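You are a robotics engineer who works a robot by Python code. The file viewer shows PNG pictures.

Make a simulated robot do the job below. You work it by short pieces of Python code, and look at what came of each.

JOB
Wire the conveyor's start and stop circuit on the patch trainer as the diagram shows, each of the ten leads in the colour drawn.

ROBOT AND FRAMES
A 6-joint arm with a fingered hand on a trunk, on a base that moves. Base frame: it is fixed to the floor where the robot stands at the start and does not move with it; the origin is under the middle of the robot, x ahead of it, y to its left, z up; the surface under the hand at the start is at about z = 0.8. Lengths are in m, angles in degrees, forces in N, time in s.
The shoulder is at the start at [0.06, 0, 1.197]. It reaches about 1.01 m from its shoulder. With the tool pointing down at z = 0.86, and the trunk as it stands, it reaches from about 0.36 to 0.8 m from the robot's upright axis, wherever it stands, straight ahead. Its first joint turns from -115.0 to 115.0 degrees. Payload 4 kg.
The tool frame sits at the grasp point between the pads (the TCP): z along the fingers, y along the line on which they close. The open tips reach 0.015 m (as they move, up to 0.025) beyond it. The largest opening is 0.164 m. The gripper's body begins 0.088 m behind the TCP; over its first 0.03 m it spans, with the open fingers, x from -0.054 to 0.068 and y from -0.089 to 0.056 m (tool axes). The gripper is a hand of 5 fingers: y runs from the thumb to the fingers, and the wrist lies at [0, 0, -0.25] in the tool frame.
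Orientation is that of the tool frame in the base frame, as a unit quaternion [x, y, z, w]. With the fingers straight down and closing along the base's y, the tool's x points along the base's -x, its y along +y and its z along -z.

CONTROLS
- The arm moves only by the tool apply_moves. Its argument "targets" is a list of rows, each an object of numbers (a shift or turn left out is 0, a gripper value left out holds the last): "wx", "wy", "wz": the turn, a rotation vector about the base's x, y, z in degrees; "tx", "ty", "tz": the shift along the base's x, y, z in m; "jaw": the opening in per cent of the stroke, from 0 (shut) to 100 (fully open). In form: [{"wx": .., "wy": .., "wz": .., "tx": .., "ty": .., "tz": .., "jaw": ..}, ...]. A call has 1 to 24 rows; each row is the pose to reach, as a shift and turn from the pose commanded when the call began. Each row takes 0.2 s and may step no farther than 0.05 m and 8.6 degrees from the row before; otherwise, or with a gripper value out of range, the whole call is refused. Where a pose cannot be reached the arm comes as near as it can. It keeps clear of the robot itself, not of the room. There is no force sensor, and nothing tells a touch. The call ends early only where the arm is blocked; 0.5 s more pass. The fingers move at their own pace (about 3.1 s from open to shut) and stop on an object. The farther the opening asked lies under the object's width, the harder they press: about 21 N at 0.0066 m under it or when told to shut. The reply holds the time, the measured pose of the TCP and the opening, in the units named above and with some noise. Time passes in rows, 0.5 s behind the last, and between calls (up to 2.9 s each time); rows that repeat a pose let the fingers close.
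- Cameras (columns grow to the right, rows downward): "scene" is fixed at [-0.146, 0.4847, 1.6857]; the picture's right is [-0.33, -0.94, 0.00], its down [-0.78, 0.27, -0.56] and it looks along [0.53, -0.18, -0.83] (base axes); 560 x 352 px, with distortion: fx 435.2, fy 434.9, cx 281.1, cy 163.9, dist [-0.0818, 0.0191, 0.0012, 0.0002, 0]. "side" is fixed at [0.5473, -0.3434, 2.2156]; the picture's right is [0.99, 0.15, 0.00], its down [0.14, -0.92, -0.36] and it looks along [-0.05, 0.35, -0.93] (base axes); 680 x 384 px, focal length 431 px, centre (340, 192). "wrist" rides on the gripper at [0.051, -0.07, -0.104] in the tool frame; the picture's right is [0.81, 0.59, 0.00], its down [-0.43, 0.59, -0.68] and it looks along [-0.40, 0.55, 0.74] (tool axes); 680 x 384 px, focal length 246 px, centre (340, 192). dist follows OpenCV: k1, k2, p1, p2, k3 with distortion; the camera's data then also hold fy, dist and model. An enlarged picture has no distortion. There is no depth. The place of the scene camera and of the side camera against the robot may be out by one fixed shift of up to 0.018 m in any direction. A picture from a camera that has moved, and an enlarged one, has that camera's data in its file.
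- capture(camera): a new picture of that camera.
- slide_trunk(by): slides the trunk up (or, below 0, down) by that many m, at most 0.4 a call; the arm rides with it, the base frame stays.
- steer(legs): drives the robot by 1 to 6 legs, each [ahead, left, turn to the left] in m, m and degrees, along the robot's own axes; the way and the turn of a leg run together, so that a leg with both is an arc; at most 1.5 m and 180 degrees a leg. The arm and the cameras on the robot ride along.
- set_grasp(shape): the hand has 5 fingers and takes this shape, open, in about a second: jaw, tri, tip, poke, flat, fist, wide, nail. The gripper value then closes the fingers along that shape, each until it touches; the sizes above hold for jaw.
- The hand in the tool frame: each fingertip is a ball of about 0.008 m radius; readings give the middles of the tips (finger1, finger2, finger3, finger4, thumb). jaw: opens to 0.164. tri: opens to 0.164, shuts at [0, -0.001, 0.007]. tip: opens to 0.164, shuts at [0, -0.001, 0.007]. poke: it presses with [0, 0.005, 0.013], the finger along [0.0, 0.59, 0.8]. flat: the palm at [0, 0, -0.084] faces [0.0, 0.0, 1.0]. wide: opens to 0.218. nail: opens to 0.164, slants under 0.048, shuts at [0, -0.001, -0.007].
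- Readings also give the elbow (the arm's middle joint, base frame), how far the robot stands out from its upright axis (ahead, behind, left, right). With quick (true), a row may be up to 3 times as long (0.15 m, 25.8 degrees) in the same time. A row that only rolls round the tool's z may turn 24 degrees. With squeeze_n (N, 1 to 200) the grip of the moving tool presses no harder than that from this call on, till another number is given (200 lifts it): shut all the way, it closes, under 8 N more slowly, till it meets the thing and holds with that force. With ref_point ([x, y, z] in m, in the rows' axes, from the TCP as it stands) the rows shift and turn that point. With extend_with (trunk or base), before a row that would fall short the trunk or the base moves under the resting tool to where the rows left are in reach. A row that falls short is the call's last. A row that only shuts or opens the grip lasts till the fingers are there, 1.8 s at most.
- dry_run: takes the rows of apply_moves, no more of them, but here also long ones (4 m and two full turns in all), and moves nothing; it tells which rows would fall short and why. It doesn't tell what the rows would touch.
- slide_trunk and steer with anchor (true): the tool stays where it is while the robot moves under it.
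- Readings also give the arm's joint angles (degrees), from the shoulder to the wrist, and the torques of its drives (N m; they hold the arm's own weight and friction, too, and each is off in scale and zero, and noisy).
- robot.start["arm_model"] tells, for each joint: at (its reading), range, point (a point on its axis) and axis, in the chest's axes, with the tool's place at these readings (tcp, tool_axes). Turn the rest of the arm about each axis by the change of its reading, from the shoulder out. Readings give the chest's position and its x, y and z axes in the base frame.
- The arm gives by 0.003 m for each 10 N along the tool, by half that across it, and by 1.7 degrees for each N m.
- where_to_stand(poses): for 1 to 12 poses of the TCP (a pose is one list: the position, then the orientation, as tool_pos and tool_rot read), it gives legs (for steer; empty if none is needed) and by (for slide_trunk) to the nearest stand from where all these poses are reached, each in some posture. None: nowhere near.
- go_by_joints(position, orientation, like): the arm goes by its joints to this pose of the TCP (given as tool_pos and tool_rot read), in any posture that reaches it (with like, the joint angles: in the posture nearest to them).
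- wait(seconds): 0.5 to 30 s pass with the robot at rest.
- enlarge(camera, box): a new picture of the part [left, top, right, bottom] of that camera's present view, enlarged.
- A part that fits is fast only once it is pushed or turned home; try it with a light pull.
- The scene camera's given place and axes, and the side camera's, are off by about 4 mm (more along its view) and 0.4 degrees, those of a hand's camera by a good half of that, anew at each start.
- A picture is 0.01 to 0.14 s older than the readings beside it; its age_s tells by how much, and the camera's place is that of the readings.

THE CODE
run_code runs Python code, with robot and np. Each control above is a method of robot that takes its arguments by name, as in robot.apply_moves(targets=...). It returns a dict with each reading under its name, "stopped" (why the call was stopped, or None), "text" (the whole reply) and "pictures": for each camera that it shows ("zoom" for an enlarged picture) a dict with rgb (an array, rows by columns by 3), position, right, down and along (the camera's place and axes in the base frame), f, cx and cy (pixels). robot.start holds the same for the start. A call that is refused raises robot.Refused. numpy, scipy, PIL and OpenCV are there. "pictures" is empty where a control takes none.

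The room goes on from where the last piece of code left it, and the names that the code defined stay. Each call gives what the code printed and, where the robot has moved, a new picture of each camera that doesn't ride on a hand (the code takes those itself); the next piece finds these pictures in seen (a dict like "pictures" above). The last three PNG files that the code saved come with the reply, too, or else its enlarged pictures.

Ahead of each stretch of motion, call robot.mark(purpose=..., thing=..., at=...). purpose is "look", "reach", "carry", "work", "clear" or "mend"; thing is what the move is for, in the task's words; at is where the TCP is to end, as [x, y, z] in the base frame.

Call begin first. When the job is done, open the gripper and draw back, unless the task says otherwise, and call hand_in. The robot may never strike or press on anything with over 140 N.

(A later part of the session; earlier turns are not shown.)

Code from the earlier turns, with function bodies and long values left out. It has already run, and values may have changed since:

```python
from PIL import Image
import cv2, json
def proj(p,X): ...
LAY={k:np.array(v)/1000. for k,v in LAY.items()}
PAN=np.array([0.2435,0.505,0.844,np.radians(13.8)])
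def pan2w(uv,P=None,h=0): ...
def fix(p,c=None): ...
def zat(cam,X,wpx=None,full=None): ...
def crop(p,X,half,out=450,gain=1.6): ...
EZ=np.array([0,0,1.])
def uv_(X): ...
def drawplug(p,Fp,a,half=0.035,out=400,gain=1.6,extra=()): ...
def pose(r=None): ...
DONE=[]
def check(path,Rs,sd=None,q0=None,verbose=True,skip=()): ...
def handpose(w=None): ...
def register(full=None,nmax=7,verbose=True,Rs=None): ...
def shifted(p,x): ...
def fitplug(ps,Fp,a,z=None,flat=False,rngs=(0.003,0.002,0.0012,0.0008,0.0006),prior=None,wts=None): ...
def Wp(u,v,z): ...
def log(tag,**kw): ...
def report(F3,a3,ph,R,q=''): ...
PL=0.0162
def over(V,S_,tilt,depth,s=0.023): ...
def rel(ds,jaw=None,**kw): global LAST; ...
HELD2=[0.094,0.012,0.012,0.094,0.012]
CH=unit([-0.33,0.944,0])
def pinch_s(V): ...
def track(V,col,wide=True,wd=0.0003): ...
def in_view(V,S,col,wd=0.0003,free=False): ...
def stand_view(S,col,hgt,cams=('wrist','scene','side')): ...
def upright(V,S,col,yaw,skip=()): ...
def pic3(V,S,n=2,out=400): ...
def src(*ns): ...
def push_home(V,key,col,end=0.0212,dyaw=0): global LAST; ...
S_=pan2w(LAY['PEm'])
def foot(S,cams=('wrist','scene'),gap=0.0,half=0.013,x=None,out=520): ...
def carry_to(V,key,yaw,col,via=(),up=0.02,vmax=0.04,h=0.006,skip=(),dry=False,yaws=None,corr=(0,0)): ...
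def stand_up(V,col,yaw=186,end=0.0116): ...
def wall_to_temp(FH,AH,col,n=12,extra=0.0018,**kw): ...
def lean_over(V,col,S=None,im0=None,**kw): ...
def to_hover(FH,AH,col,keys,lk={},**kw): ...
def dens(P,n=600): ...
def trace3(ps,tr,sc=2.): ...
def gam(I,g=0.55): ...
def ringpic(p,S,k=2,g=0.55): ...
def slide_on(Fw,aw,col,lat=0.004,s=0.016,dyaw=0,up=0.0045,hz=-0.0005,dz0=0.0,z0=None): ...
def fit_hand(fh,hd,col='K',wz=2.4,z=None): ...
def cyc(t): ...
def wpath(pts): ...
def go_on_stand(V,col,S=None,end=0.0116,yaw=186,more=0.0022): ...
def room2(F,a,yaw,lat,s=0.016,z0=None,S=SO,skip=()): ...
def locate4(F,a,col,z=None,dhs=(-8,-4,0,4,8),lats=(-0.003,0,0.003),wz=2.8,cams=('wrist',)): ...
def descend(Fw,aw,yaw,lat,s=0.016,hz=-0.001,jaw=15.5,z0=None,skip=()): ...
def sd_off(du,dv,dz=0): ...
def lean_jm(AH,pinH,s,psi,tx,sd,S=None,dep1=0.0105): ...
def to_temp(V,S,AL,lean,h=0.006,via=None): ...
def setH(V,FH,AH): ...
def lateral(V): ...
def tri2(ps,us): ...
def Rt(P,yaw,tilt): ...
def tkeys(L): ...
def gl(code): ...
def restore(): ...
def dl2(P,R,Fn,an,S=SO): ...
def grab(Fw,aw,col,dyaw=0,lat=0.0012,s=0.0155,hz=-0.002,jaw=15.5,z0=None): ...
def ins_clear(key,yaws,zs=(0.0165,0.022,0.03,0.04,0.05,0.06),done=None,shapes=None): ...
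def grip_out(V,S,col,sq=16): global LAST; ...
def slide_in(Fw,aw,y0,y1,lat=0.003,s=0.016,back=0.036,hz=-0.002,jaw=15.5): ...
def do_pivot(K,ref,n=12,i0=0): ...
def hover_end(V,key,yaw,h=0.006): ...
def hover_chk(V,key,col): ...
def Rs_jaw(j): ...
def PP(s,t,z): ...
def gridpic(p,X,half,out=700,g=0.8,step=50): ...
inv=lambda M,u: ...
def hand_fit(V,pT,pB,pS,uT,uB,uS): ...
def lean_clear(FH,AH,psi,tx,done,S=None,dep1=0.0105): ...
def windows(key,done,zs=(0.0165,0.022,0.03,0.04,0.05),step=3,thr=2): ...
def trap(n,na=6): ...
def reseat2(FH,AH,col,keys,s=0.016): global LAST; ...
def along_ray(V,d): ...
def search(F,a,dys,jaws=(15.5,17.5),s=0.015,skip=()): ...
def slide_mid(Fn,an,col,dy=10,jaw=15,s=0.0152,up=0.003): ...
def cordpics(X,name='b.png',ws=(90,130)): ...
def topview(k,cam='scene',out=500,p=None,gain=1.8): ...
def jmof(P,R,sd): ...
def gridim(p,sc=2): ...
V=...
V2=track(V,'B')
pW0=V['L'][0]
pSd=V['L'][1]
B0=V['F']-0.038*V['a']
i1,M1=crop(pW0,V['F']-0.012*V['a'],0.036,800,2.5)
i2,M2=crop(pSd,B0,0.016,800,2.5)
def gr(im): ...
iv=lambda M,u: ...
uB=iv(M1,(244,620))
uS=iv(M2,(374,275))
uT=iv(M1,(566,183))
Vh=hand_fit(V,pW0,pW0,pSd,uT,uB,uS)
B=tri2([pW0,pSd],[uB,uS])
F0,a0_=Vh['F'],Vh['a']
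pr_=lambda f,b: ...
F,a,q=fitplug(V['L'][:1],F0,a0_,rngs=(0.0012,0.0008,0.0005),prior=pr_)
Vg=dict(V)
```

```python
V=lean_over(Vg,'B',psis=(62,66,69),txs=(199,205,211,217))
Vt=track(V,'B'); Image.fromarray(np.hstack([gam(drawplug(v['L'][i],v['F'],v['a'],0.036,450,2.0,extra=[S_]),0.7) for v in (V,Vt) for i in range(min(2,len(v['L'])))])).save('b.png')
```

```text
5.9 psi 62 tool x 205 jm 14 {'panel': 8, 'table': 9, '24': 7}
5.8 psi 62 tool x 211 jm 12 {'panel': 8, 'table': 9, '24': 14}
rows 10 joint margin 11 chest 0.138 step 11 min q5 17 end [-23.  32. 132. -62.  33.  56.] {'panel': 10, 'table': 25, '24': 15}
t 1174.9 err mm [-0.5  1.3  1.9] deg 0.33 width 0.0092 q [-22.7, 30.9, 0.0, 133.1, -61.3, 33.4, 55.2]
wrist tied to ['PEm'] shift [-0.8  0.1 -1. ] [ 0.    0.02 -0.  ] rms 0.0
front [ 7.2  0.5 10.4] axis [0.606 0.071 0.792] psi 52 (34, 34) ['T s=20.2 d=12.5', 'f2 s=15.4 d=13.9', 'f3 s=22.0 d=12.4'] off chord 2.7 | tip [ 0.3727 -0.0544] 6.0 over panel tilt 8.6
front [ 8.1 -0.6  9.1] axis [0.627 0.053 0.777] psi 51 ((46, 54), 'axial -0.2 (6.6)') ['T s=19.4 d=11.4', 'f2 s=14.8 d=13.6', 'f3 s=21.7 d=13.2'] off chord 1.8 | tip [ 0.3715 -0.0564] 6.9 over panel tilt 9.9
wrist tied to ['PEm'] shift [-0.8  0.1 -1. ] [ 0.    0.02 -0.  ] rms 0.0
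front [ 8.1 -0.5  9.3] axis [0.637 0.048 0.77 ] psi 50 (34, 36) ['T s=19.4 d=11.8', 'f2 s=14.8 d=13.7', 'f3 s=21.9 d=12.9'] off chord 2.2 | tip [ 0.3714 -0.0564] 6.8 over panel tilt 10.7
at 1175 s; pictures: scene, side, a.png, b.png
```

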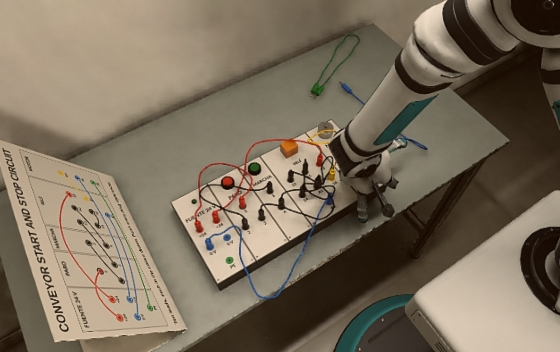

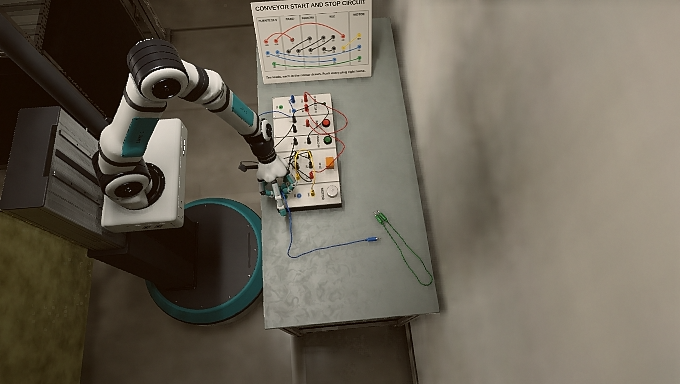

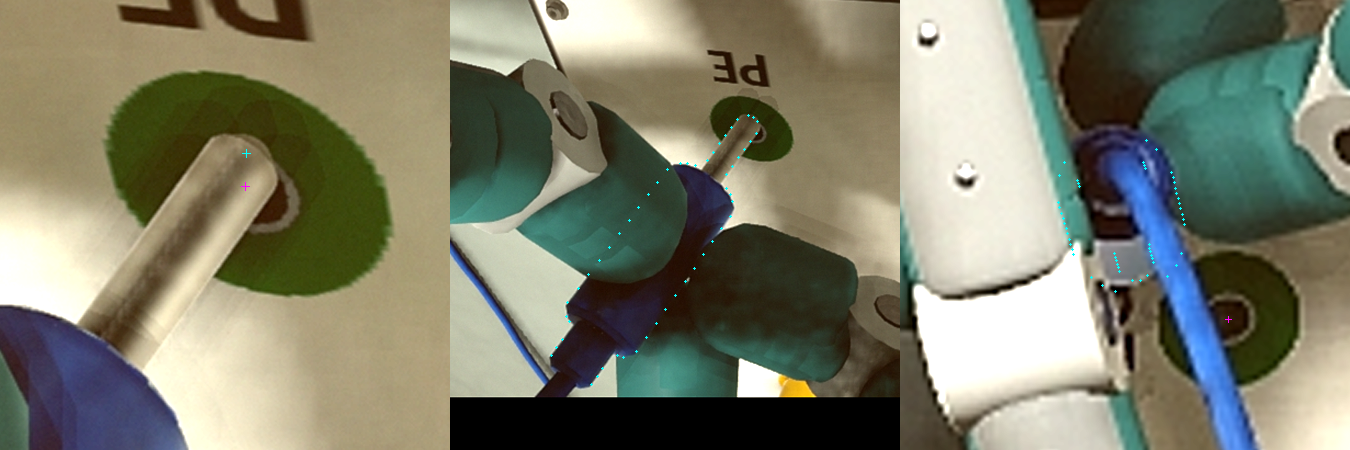

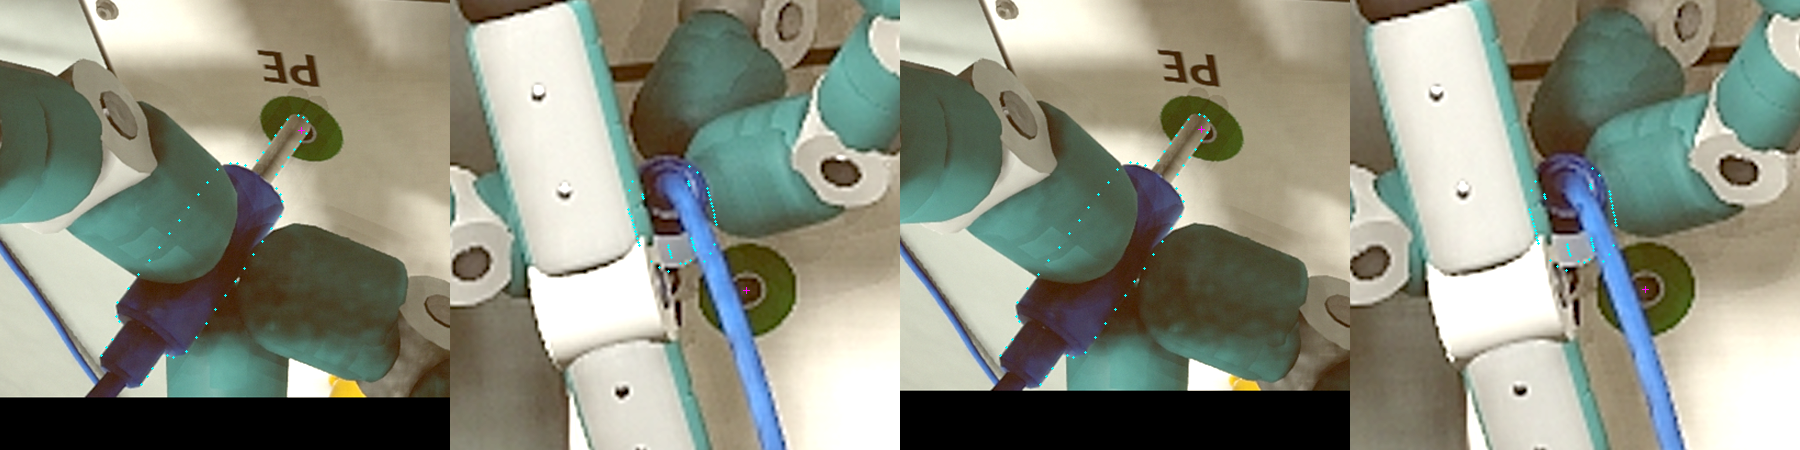

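```python
V=setH(Vt,np.array([0.00765,0.0,0.00985]),[0.618,0.061,0.784]); V=lateral(V)
V,ok=stand_up(V,'B'); print(ok)
```

```text
front [ 7.6 -0.   9.8] axis [0.618 0.061 0.784] psi 52 (34, 36) ['T s=19.8 d=12.1', 'f2 s=15.1 d=13.7', 'f3 s=21.9 d=12.7'] off chord 2.3 | tip [ 0.3721 -0.0553] 6.4 over panel tilt 9.3
front [7.6 0.  9.8] axis [0.618 0.061 0.784] psi 52 (32, 34) ['T s=19.8 d=12.1', 'f2 s=15.1 d=13.8', 'f3 s=21.9 d=12.7'] off chord 2.4 | tip [ 0.3722 -0.0553] 6.4 over panel tilt 9.4
t 1176.6 width 0.0096 
wrist tied to ['PEm'] shift [-0.2  0.3 -0.4] [0.   0.01 0.  ] rms 0.0
front [ 7.7 -0.9  9.3] axis [0.648 0.01  0.762] psi 50 (23, 28) ['T s=18.6 d=12.3', 'f2 s=14.8 d=14.0', 'f3 s=22.5 d=12.3'] off chord 2.9 | tip [ 0.3755 -0.0471] -2.3 over panel tilt 11.6
t 1178.2 width 0.0086 
wrist tied to ['PEm'] shift [0.3 0.7 0.1] [ 0.   -0.    0.01] rms 0.0
front [1.5 0.2 8.1] axis [0.52  0.108 0.848] psi 58 (16, 18) ['T s=14.6 d=12.8', 'f2 s=14.4 d=14.1', 'f3 s=16.7 d=12.7'] off chord 3.6 | tip [ 0.3755 -0.0469] -6.7 over panel tilt 4.5
look first
False
at 1178 s; pictures: scene, side, a.png
```

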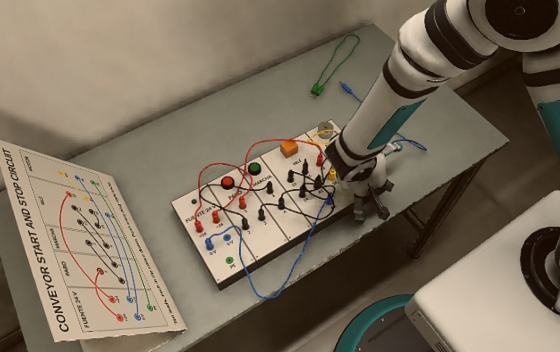

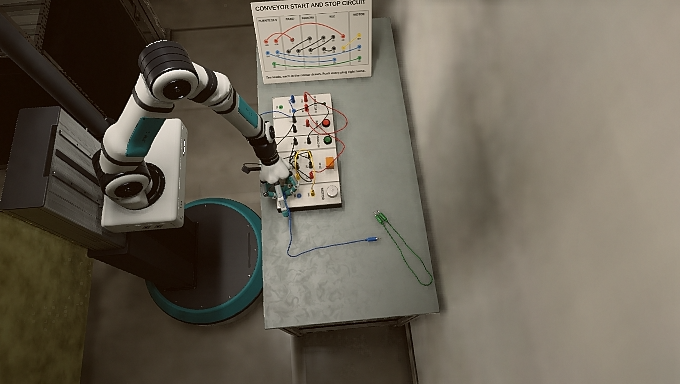

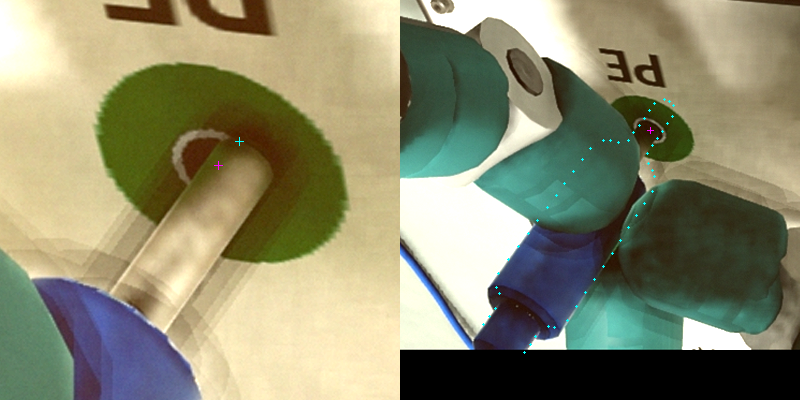

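```python
log('now'); ph,R=handpose(); print(np.round(uv_(ph)-[0,0,PAN[2]],4))
x,_=register(); pW=shifted(zat('wrist',S_+0.012*EZ,130),x); pSd=fix(zat('side',S_+0.03*EZ,60)); pC=fix(zat('scene',S_+0.02*EZ,60))
i1,M1=crop(pW,S_+0.014*EZ,0.032,900,2.2); i2,M2=crop(pSd,S_+0.025*EZ,0.03,900,1.6); i3,M3=crop(pC,S_+0.02*EZ,0.04,600,2.0)
def gr(im,g=0.6):
    im=np.ascontiguousarray(gam(im,g)); n=im.shape[0]
    for x in range(0,n,100):
        cv2.putText(im,str(x),(x+2,12),0,0.4,(255,0,0),1); cv2.putText(im,str(x),(2,x+12),0,0.4,(255,0,0),1)
        for y in range(0,n,100): cv2.circle(im,(x,y),2,(255,255,0),-1)
    return im
Image.fromarray(np.hstack([gr(i1),gr(i2)])).save('a.png'); Image.fromarray(gr(i3)).save('b.png')
```

```text
now tips R [93.9  7.1 13.5 93.9 12.2] z [  5.2 -11.1  -7.3   5.   -6.9] az [ -18.   57.  125. -162.  -89.] tq [0.23, -17.44, -0.82, -2.12, -0.15, 0.25, 0.03]
[ 0.3747 -0.0489  0.0171]
wrist tied to ['PEm'] shift [0.3 0.6 0.1] [ 0.   -0.    0.01] rms 0.0
at 1178 s; pictures: a.png, b.png
```

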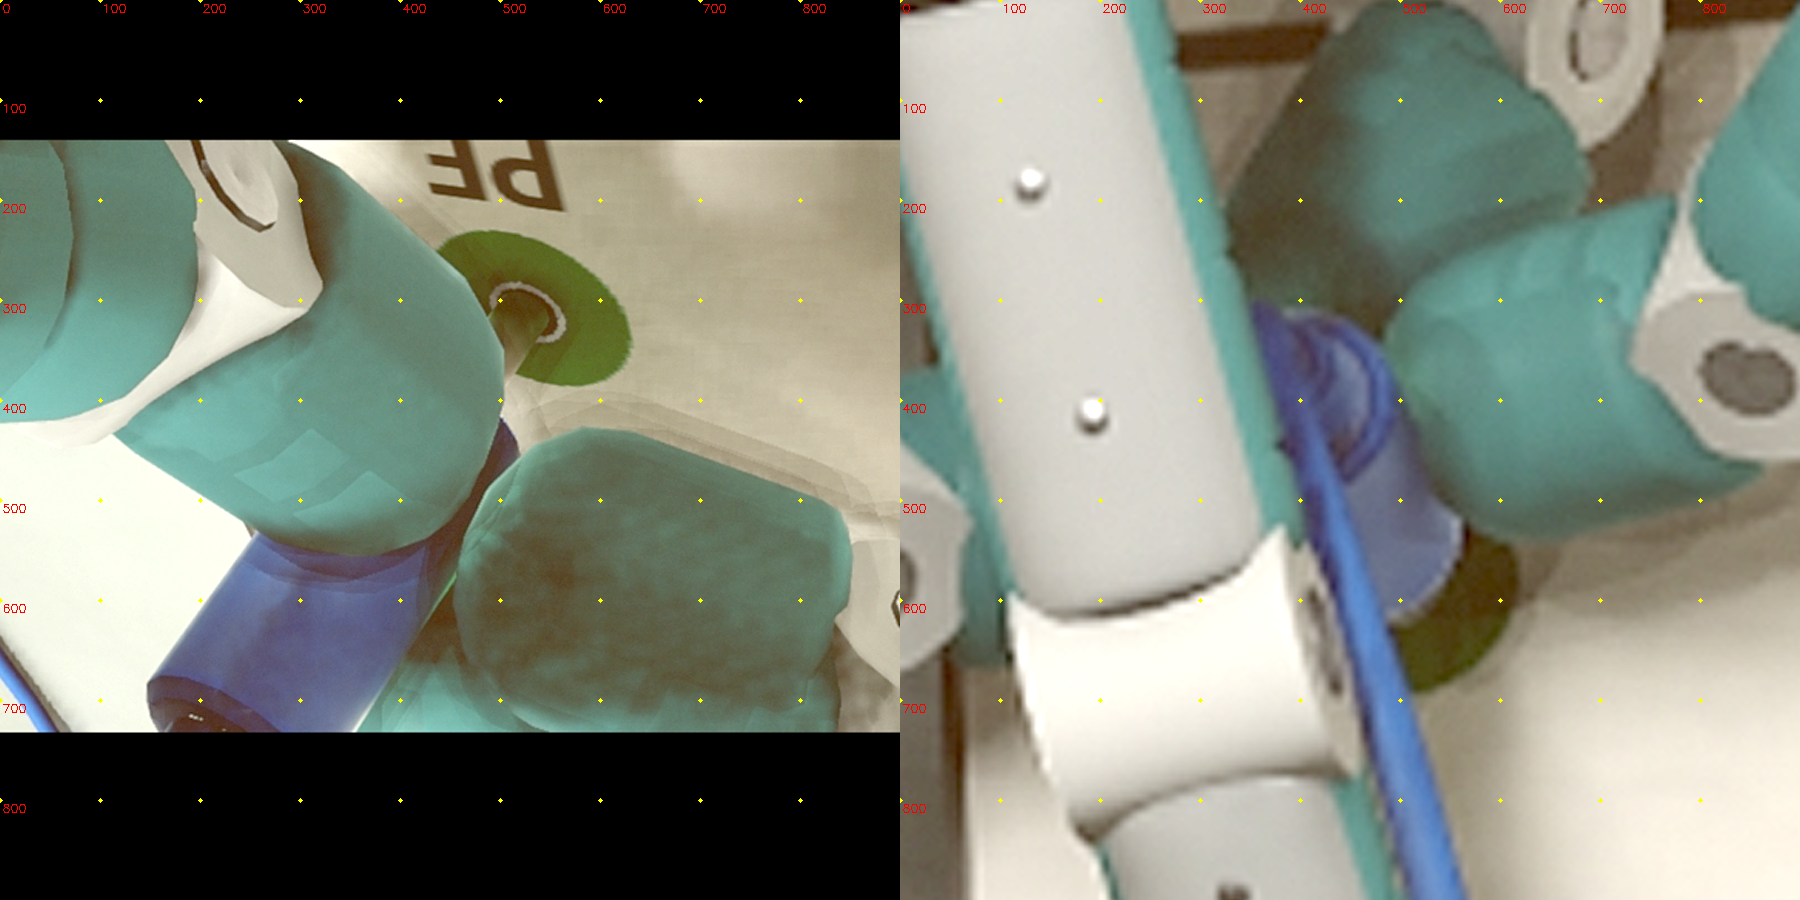

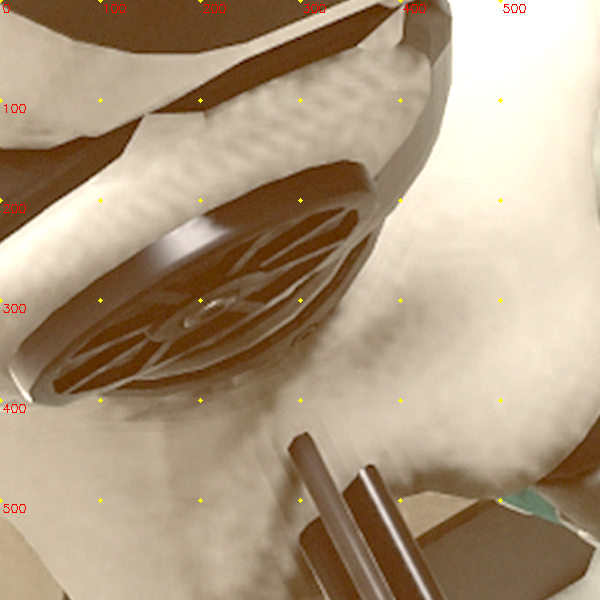

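```python
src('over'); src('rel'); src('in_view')
s=pinch_s(V); print(s)
ds=[over(V,S_,2.5,0.008,s),over(V,S_,0.8,0.0095,s),over(V,S_,0,0.0108,s)]; print(np.round(np.array(ds)*1000,1))
p0,R0=pose(); c=check([(handpose()[0]+V['x'][:3]+d,R0) for d in ds],HELD2)
```

```text
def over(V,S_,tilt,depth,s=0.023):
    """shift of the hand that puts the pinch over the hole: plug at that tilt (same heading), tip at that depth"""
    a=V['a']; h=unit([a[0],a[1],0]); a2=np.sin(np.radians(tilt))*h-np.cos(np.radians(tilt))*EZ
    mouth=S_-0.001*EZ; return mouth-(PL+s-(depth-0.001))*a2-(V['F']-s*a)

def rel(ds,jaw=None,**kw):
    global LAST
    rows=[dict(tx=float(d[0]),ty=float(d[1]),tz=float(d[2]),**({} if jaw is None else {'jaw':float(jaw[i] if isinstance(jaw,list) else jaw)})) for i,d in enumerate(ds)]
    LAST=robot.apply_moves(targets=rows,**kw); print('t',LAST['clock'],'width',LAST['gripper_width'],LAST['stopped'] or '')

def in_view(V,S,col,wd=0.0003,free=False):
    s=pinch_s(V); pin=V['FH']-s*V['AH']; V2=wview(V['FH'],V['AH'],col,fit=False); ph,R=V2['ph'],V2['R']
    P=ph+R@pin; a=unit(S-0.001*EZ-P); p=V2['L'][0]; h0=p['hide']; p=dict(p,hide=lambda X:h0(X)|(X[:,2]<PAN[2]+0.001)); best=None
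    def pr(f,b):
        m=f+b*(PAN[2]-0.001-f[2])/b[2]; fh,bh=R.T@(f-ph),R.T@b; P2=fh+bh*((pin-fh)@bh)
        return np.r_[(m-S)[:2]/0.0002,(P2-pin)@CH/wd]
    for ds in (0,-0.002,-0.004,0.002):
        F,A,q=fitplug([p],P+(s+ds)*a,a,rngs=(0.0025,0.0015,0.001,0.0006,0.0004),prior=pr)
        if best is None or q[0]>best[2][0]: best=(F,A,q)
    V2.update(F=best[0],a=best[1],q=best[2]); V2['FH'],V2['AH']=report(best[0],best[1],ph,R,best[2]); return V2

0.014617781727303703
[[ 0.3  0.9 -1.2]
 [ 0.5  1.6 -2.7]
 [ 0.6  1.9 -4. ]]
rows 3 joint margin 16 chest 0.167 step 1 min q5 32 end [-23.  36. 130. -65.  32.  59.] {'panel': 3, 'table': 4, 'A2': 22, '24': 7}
at 1178 s; pictures: none, as the robot has not moved
```

```python
rel(ds,jaw=0,squeeze_n=14); V=in_view(V,S_,'B'); log('pushed')
Image.fromarray(np.hstack([gam(drawplug(v['L'][i],v['F'],v['a'],0.036,600,2.0,extra=[S_]),0.7) for v in (V,) for i in range(min(2,len(v['L'])))])).save('a.png')
```

```text
t 1179.4 width 0.0076 
no sockets seen
front [-0.2 -0.4  5.9] axis [0.474 0.054 0.879] psi 62 (19, 20) ['T s=12.7 d=11.7', 'f2 s=12.1 d=13.4', 'f3 s=14.6 d=12.2'] off chord 3.7 | tip [ 0.3759 -0.047 ] -8.3 over panel tilt 0.8
pushed tips R [93.9  6.7 13.5 93.9 10.4] z [  5.2 -10.7  -7.3   5.   -8.2] az [ -18.   49.  125. -162.  -88.] tq [-0.82, -16.8, -0.8, -2.34, -0.28, -0.19, 0.08]
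at 1179 s; pictures: scene, side, a.png
```

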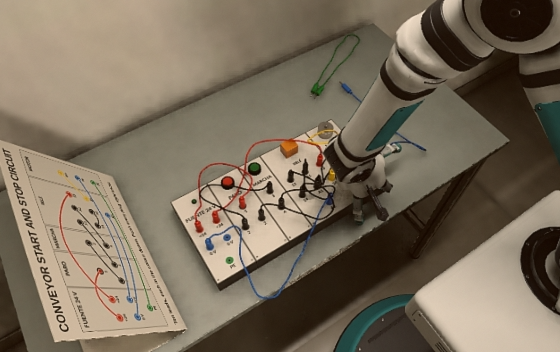

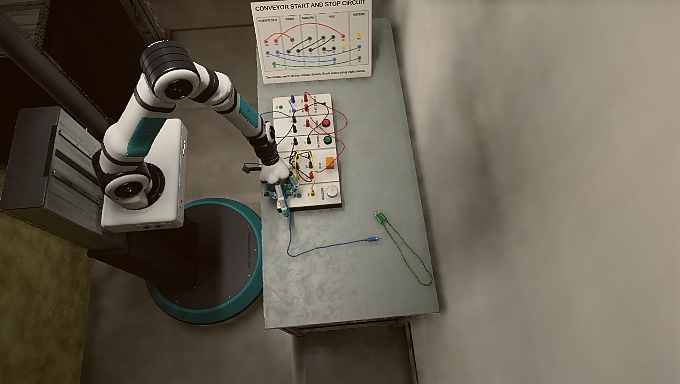

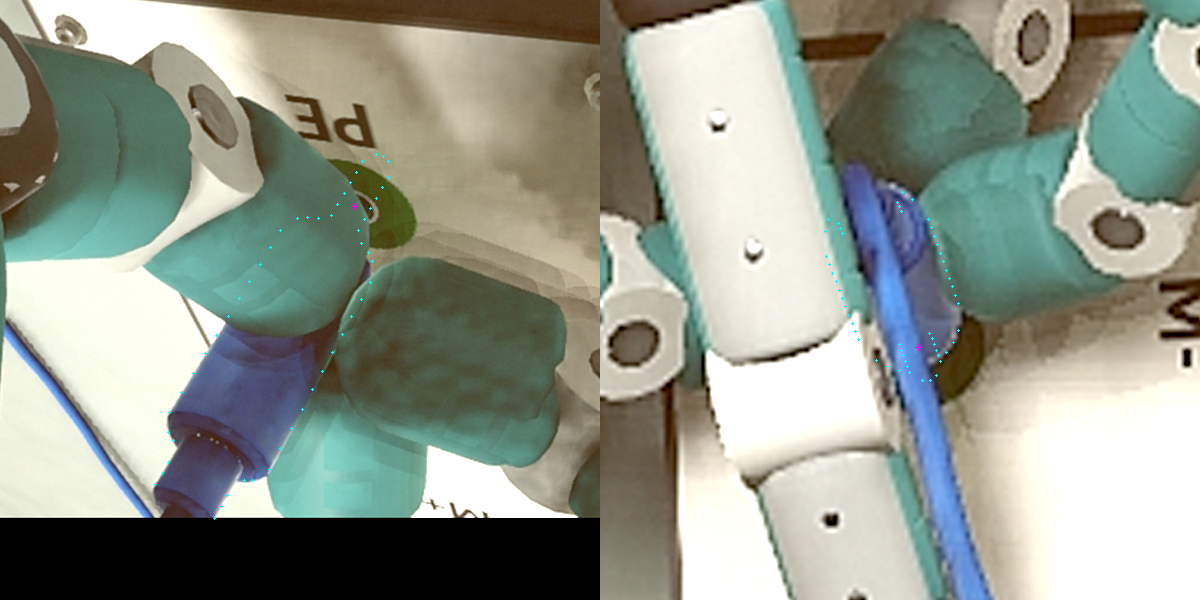

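```python
V2=upright(V,S_,'B',180)
if V2 is not None:
    V=V2; Image.fromarray(pic3(V,S_,3)).save('a.png'); cordpics(Wp(0.38,0.0,PAN[2]+0.05),ws=(120,170))
ins_clear('M-',(171,174,177))
```

```text
rows 9 joint margin 17 chest 0.164 step 14 min q5 20 end [ -4.  30. 130.   0.  20.   3.] {'panel': 1, 'table': 7, 'A2': 21, 'A1l': 25, '24': -2}
NOT RUN
171 [('held', {'panel': (3.3, [89, -29, 3]), 'A1l': (2.6, [89, -29, 3]), 'M+': (7.6, [23, 32, -20]), '24': (7.6, [78, -25, -36])}), ('open', {'A1l': (4.3, [108, -35, -20]), 'M+': (6.0, [23, 32, -13])})]
174 [('held', {'panel': (3.3, [89, -29, 3]), 'A1l': (7.0, [89, -29, 3])}), ('open', {'A2': (8.0, [112, -36, -12])})]
177 [('held', {'panel': (3.3, [89, -29, 3])}), ('open', {'A2': (1.9, [112, -36, -12])})]
at 1179 s; pictures: none, as the robot has not moved
```

```python
V2=upright(V,S_,'B',187)
if V2 is not None:
    V=V2; Image.fromarray(pic3(V,S_,3)).save('a.png'); cordpics(Wp(0.38,0.0,PAN[2]+0.05),ws=(120,170))
```

```text
rows 9 joint margin 16 chest 0.163 step 14 min q5 20 end [ -4.  30. 130.   0.  20.  -4.] {'panel': 1, 'table': 7, 'A2': 21, 'A1l': 25, 'M+': 30, '24': -1}
t 1181.5 err mm [-0.1 -0.1  0.6] deg 0.26 width 0.0252 q [-4.0, 28.4, 0.0, 130.7, -0.1, 20.5, -3.2]
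no sockets seen
front [-1.2 -0.4 18. ] axis [0.037 0.008 0.999] psi 88 (24, 25) ['T s=26.5 d=20.4', 'f2 s=23.7 d=21.6', 'f3 s=25.4 d=19.5'] off chord -4.3 | tip [ 0.3756 -0.047 ] -7.4 over panel tilt 2.1
at 1182 s; pictures: scene, side, a.png, b.png
```

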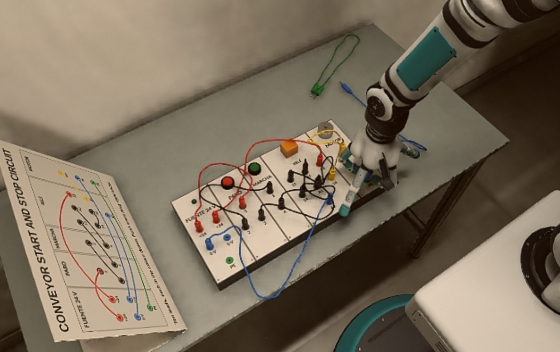

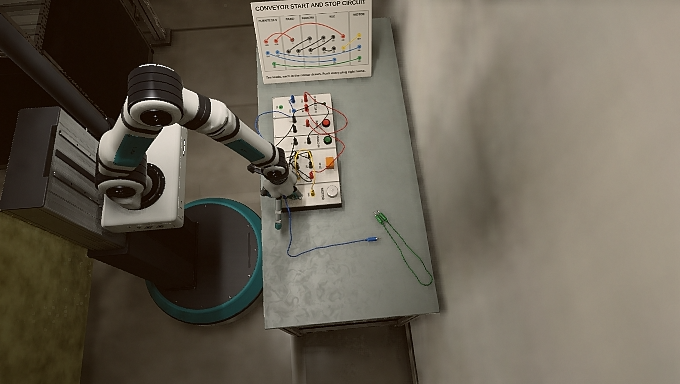

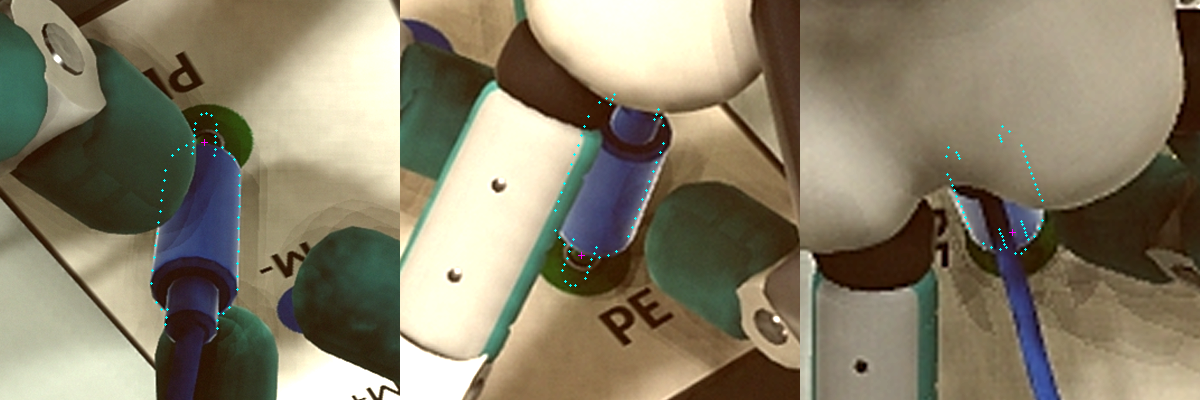

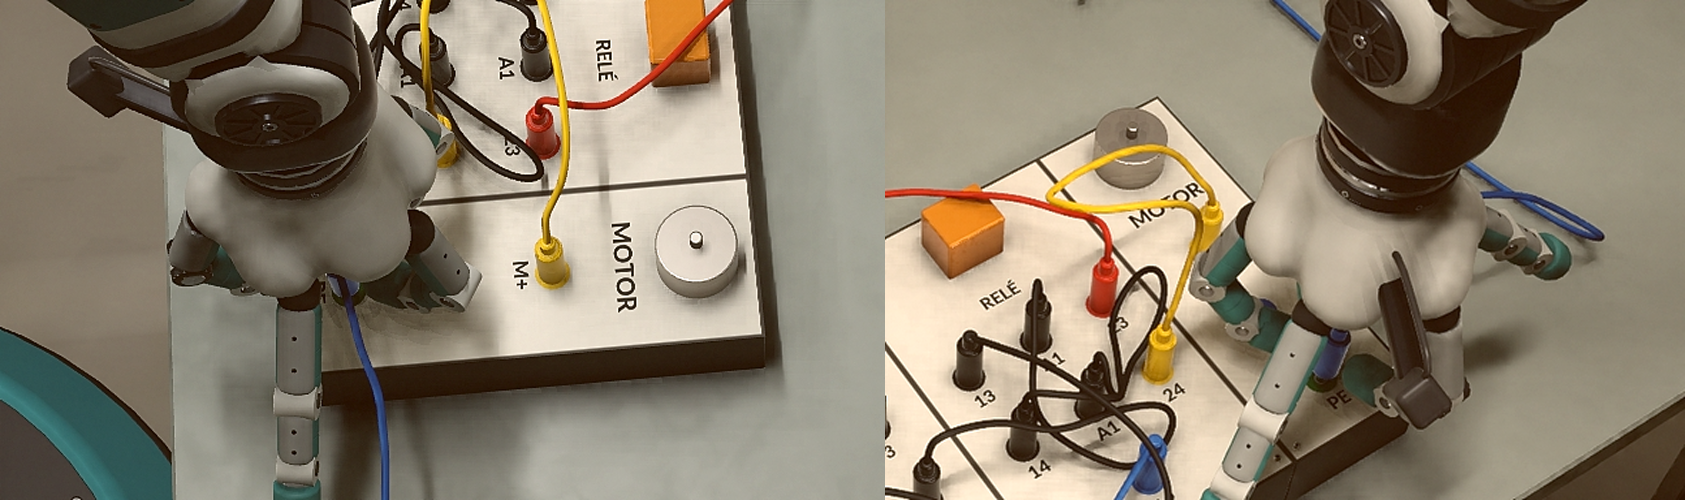

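```python
V=grip_out(V,S_,'B')
V=carry_to(V,'M-',174,'B',via=[(0.381,-0.035,0.058),(0.379,-0.010,0.060)],yaws=[184,176,174],vmax=0.02)
cordpics(Wp(0.38,0.0,PAN[2]+0.05),ws=(120,170))
```

```text
centre [ 0.2 -2.2  1.1]
shut 1183.2 0.0088
t 1184.5 width 0.0084 
wrist tied to ['PEm'] shift [-2.6 -1.9 -0.6] [-0.02  0.03 -0.01] rms 0.1
front [ 1.2  0.7 19. ] axis [0.047 0.03  0.998] psi 87 ((27, 27), 'axial 0.0 3.6') ['T s=27.1 d=11.8', 'f2 s=26.6 d=11.6', 'f3 s=26.0 d=12.2'] off chord -3.9 | tip [ 0.3763 -0.047 ] 8.6 over panel tilt 3.2
front [ 1.2  0.6 19. ] axis [0.046 0.03  0.998] psi 87 ((27, 27), 'axial 0.4 3.6') ['T s=27.1 d=11.7', 'f2 s=26.6 d=11.6', 'f3 s=26.0 d=12.2'] off chord -3.9 | tip [ 0.3763 -0.0471] 8.6 over panel tilt 3.2
rows 6 joint margin 17 chest 0.160 step 6 min q5 24 end [ -3.  31. 122.   0.  26.   9.] {'panel': 28, 'A2': 10, 'A1l': 11, 'M+': 14, '24': 17}
t 1186.1 err mm [ 1.   0.4 -0.9] deg 0.51 width 0.0083 q [-2.9, 30.2, 0.0, 123.1, 1.1, 26.7, 7.6]
wrist tied to ['PEm', 'M-'] shift [-0.1 -0.  -0.1] [ 0.   -0.01 -0.03] rms 0.2
front [ 1.2  0.4 17.9] axis [0.043 0.021 0.999] psi 87 ((25, 25), 'axial -0.0 3.8') ['T s=25.9 d=11.7', 'f2 s=25.4 d=11.4', 'f3 s=25.0 d=12.3'] off chord -4.0 | tip [ 0.3758 -0.0037] 6.5 over panel tilt 3.2
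tip off the hole [-0.1 -3.7  6.5]
at 1186 s; pictures: scene, side, a.png, b.png
```

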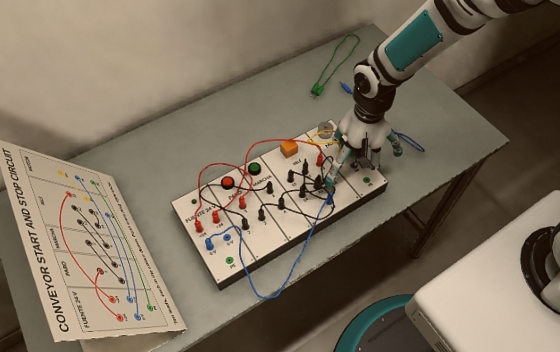

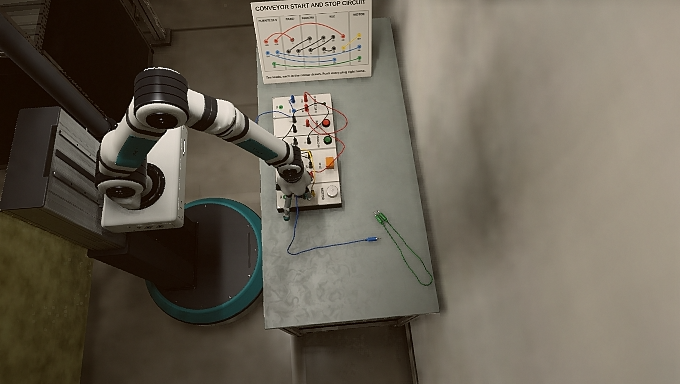

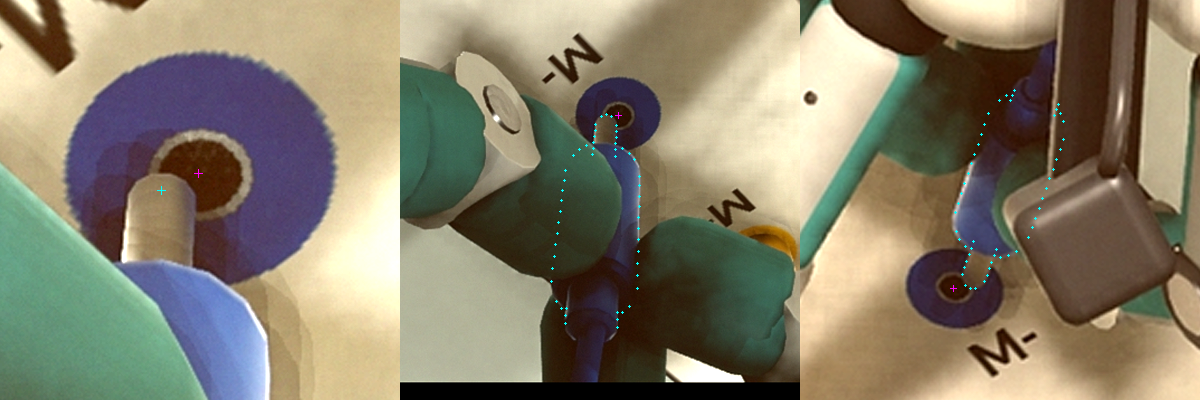

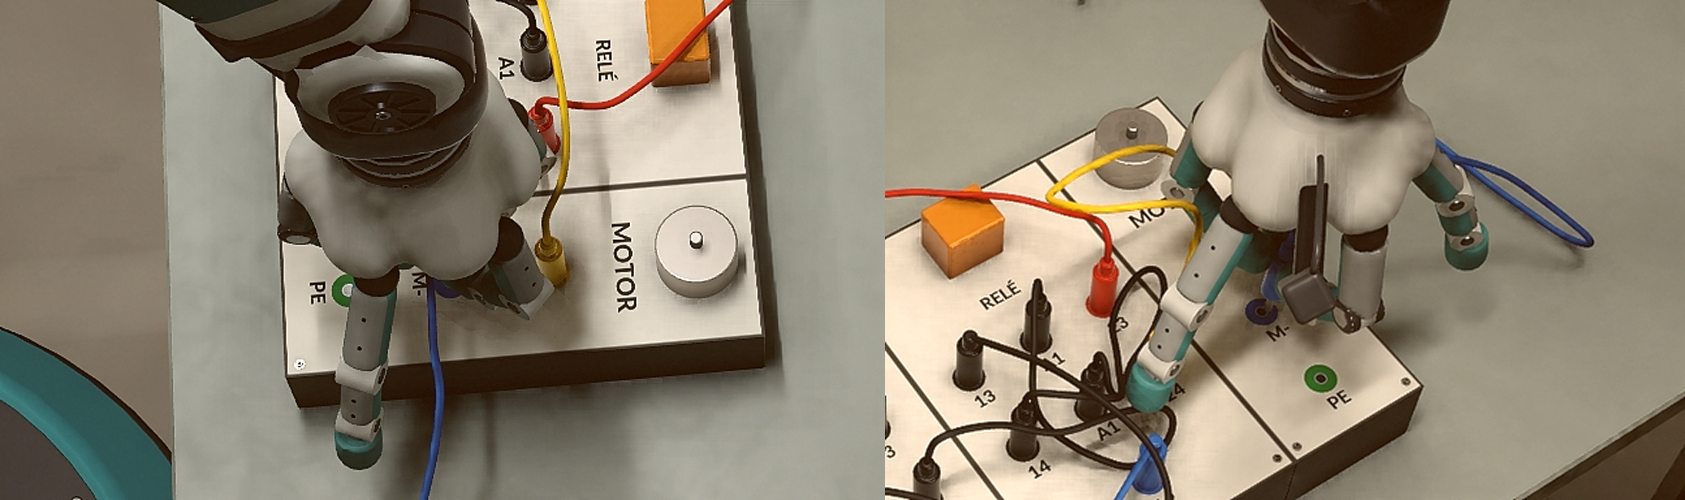

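```python
SM=pan2w(LAY['M-']); T=V['F']+PL*V['a']; z0=V['ph'][2]-(T-SM)[2]-0.025
V=push_home(V,'M-','B',0.025); print('arm gave %.1f mm'%((V['ph'][2]-z0)*1000)); log('pushed')
Image.fromarray(foot(SM,out=450)).save('b.png')
```

```text
t 1188.2 width 0.0106 
wrist tied to ['PEm'] shift [-2.3  0.3 -0.5] [ 0.01  0.02 -0.01] rms 0.0
front [-0.2 -0.4 16.7] axis [-0.006  0.005  1.   ] psi 90 (16, 17) ['T s=25.8 d=11.5', 'f2 s=25.7 d=10.9', 'f3 s=25.5 d=12.6'] off chord -3.6 | tip [0.3758 0.0002] -15.6 over panel tilt 0.4
gap under the body 0.6 mm, hand over panel 17.3
[0.3, -10.09, -1.04, -0.43, -0.16, -0.59, -0.03]
arm gave 8.2 mm
pushed tips R [93.4 10.5 12.2 93.5 12. ] z [ 4.5 -9.  -8.9  5.7 -9. ] az [ -18.   50.  129. -163.  -87.] tq [0.3, -10.09, -1.04, -0.43, -0.16, -0.59, -0.03]
at 1188 s; pictures: scene, side, a.png, b.png
```

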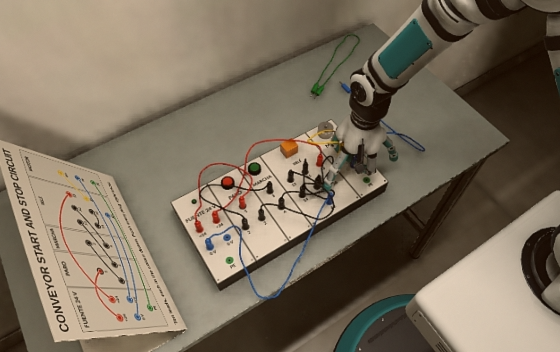

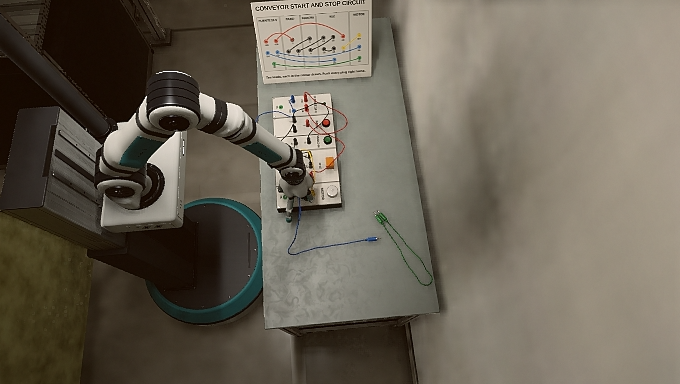

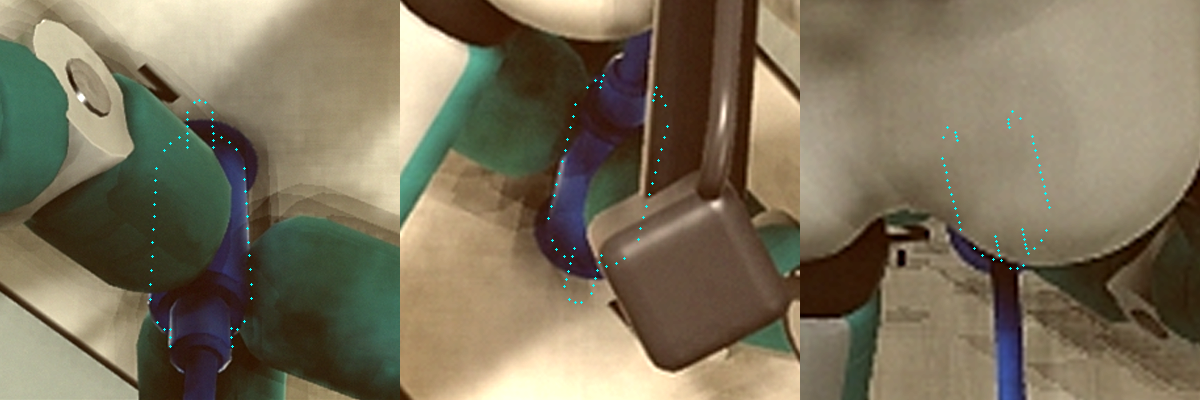

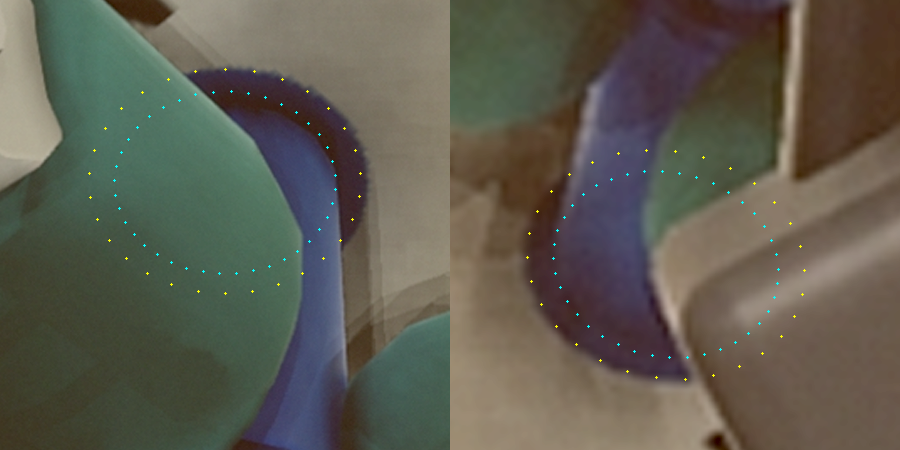

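```python
robot.mark(purpose='clear',thing='blue lead in socket M-',at=list(map(float,SM+0.031*EZ)))
LAST=robot.apply_moves(targets=[dict(tz=0.003,jaw=15.5),dict(tz=0.006,jaw=15.5),dict(tz=0.011,jaw=15.5),dict(tz=0.0215,jaw=15.5)],squeeze_n=3); log('open')
if 'M-' not in DONE: DONE.append('M-')
V=stand_view(SM,'B',0.0005); print((V['ph'][2]-PAN[2])*1000)
Image.fromarray(foot(SM,out=600,half=0.012)).save('b.png'); Image.fromarray(topview('M-',out=600)).save('a.png')
```

```text
open tips R [124.   21.5  20.6 119.5  20.8] z [-16.9  -7.9  -7.2 -10.9  -7.4] az [ -18.   52.  126. -162.  -90.] tq [0.12, -17.9, -0.47, -4.06, 0.15, 0.03, 0.09]
wrist tied to ['PEm'] shift [-1.6  0.3 -0.4] [ 0.01  0.02 -0.  ] rms 0.0
front [ 1.7  1.1 31. ] axis [0.005 0.002 1.   ] psi 90 (23, 25) ['T s=38.5 d=21.8', 'f2 s=38.8 d=19.9', 'f3 s=38.3 d=20.8'] off chord -8.0 | tip [0.3757 0.0001] -16.3 over panel tilt 0.7
30.95502343399492
at 1190 s; pictures: scene, side, b.png, a.png
```

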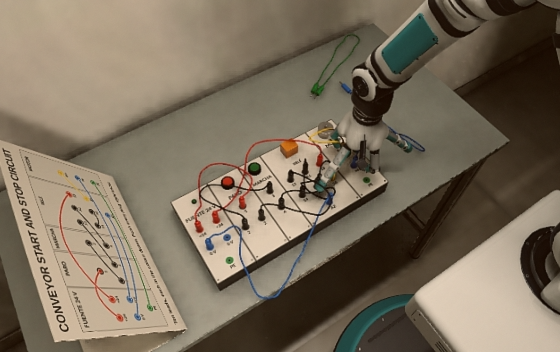

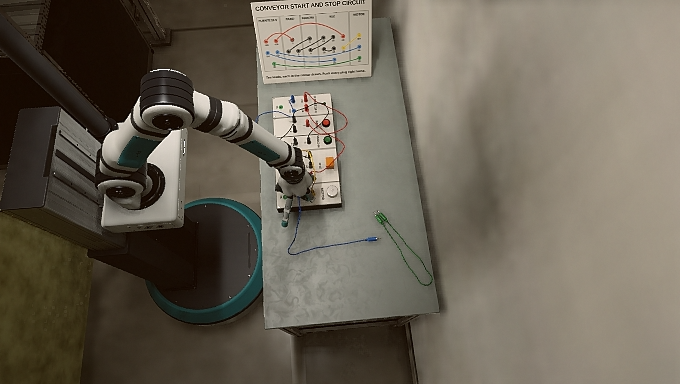

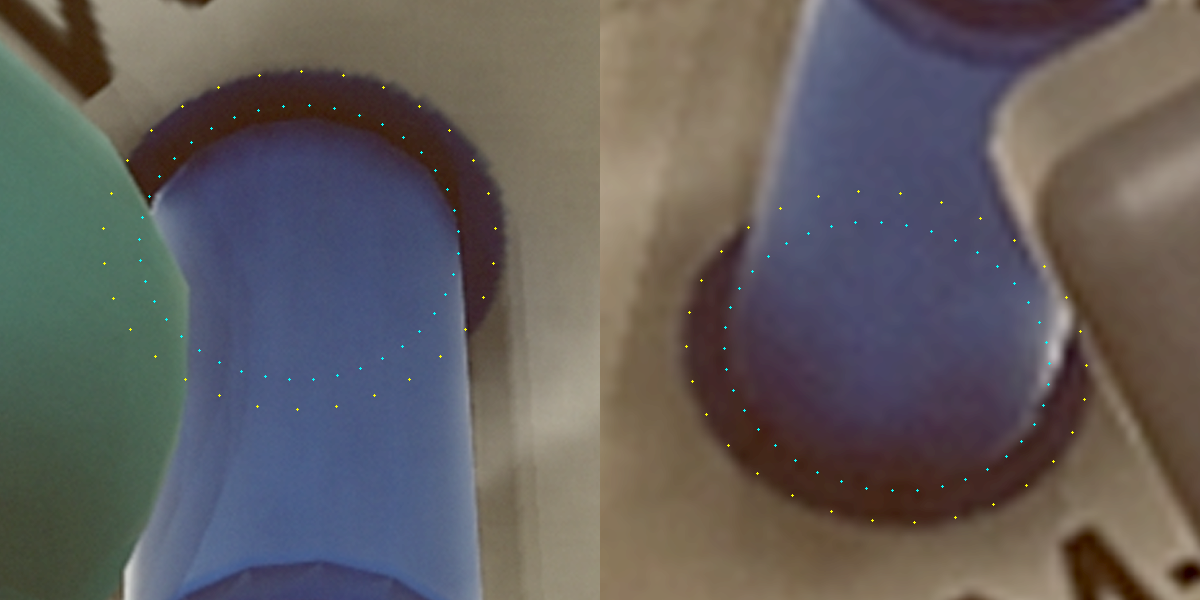

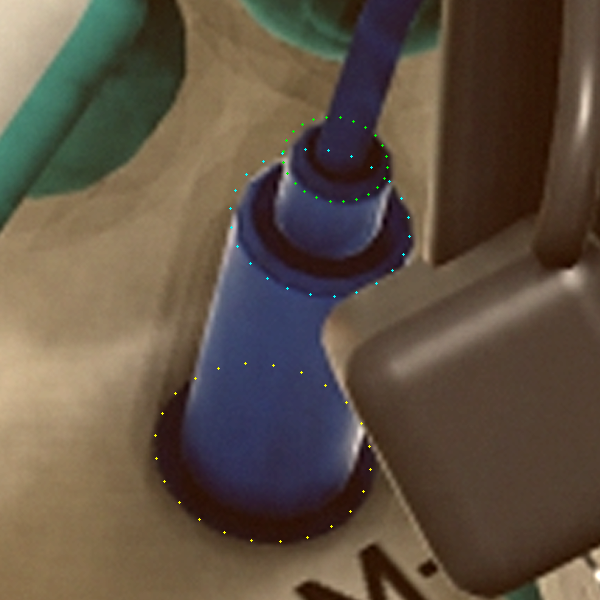

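```python
cordpics(Wp(0.30,-0.01,PAN[2]+0.04),'c.png',ws=(100,140))
d=(V['F']-V['ph'])*[1,1,0]-0.0012*EZ; print(np.round(d*1000,1))
robot.mark(purpose='work',thing='blue lead: push the plug home in socket M-',at=list(map(float,SM+0.028*EZ)))
rel([d,d,d-0.003*EZ,d-0.006*EZ,d-0.009*EZ],jaw=[15,0,0,0,0],squeeze_n=21)
ph,R=handpose(); print('hand over panel %.1f'%((ph[2]+V['x'][2]-PAN[2])*1000)); log('press')
i0=foot(SM,out=600,half=0.012)
Image.fromarray(i0).save('b.png')
```

```text
[ 0.8  2.  -1.2]
t 1191.8 width 0.0077 
hand over panel 27.6
press tips R [112.5   7.5  12.2 113.7   9.9] z [-5.2 -9.5 -8.3 -6.  -9.3] az [ -18.   48.  127. -162.  -94.] tq [0.35, -9.85, -1.09, -0.72, -0.18, -0.25, 0.08]
at 1192 s; pictures: scene, side, c.png, b.png
```

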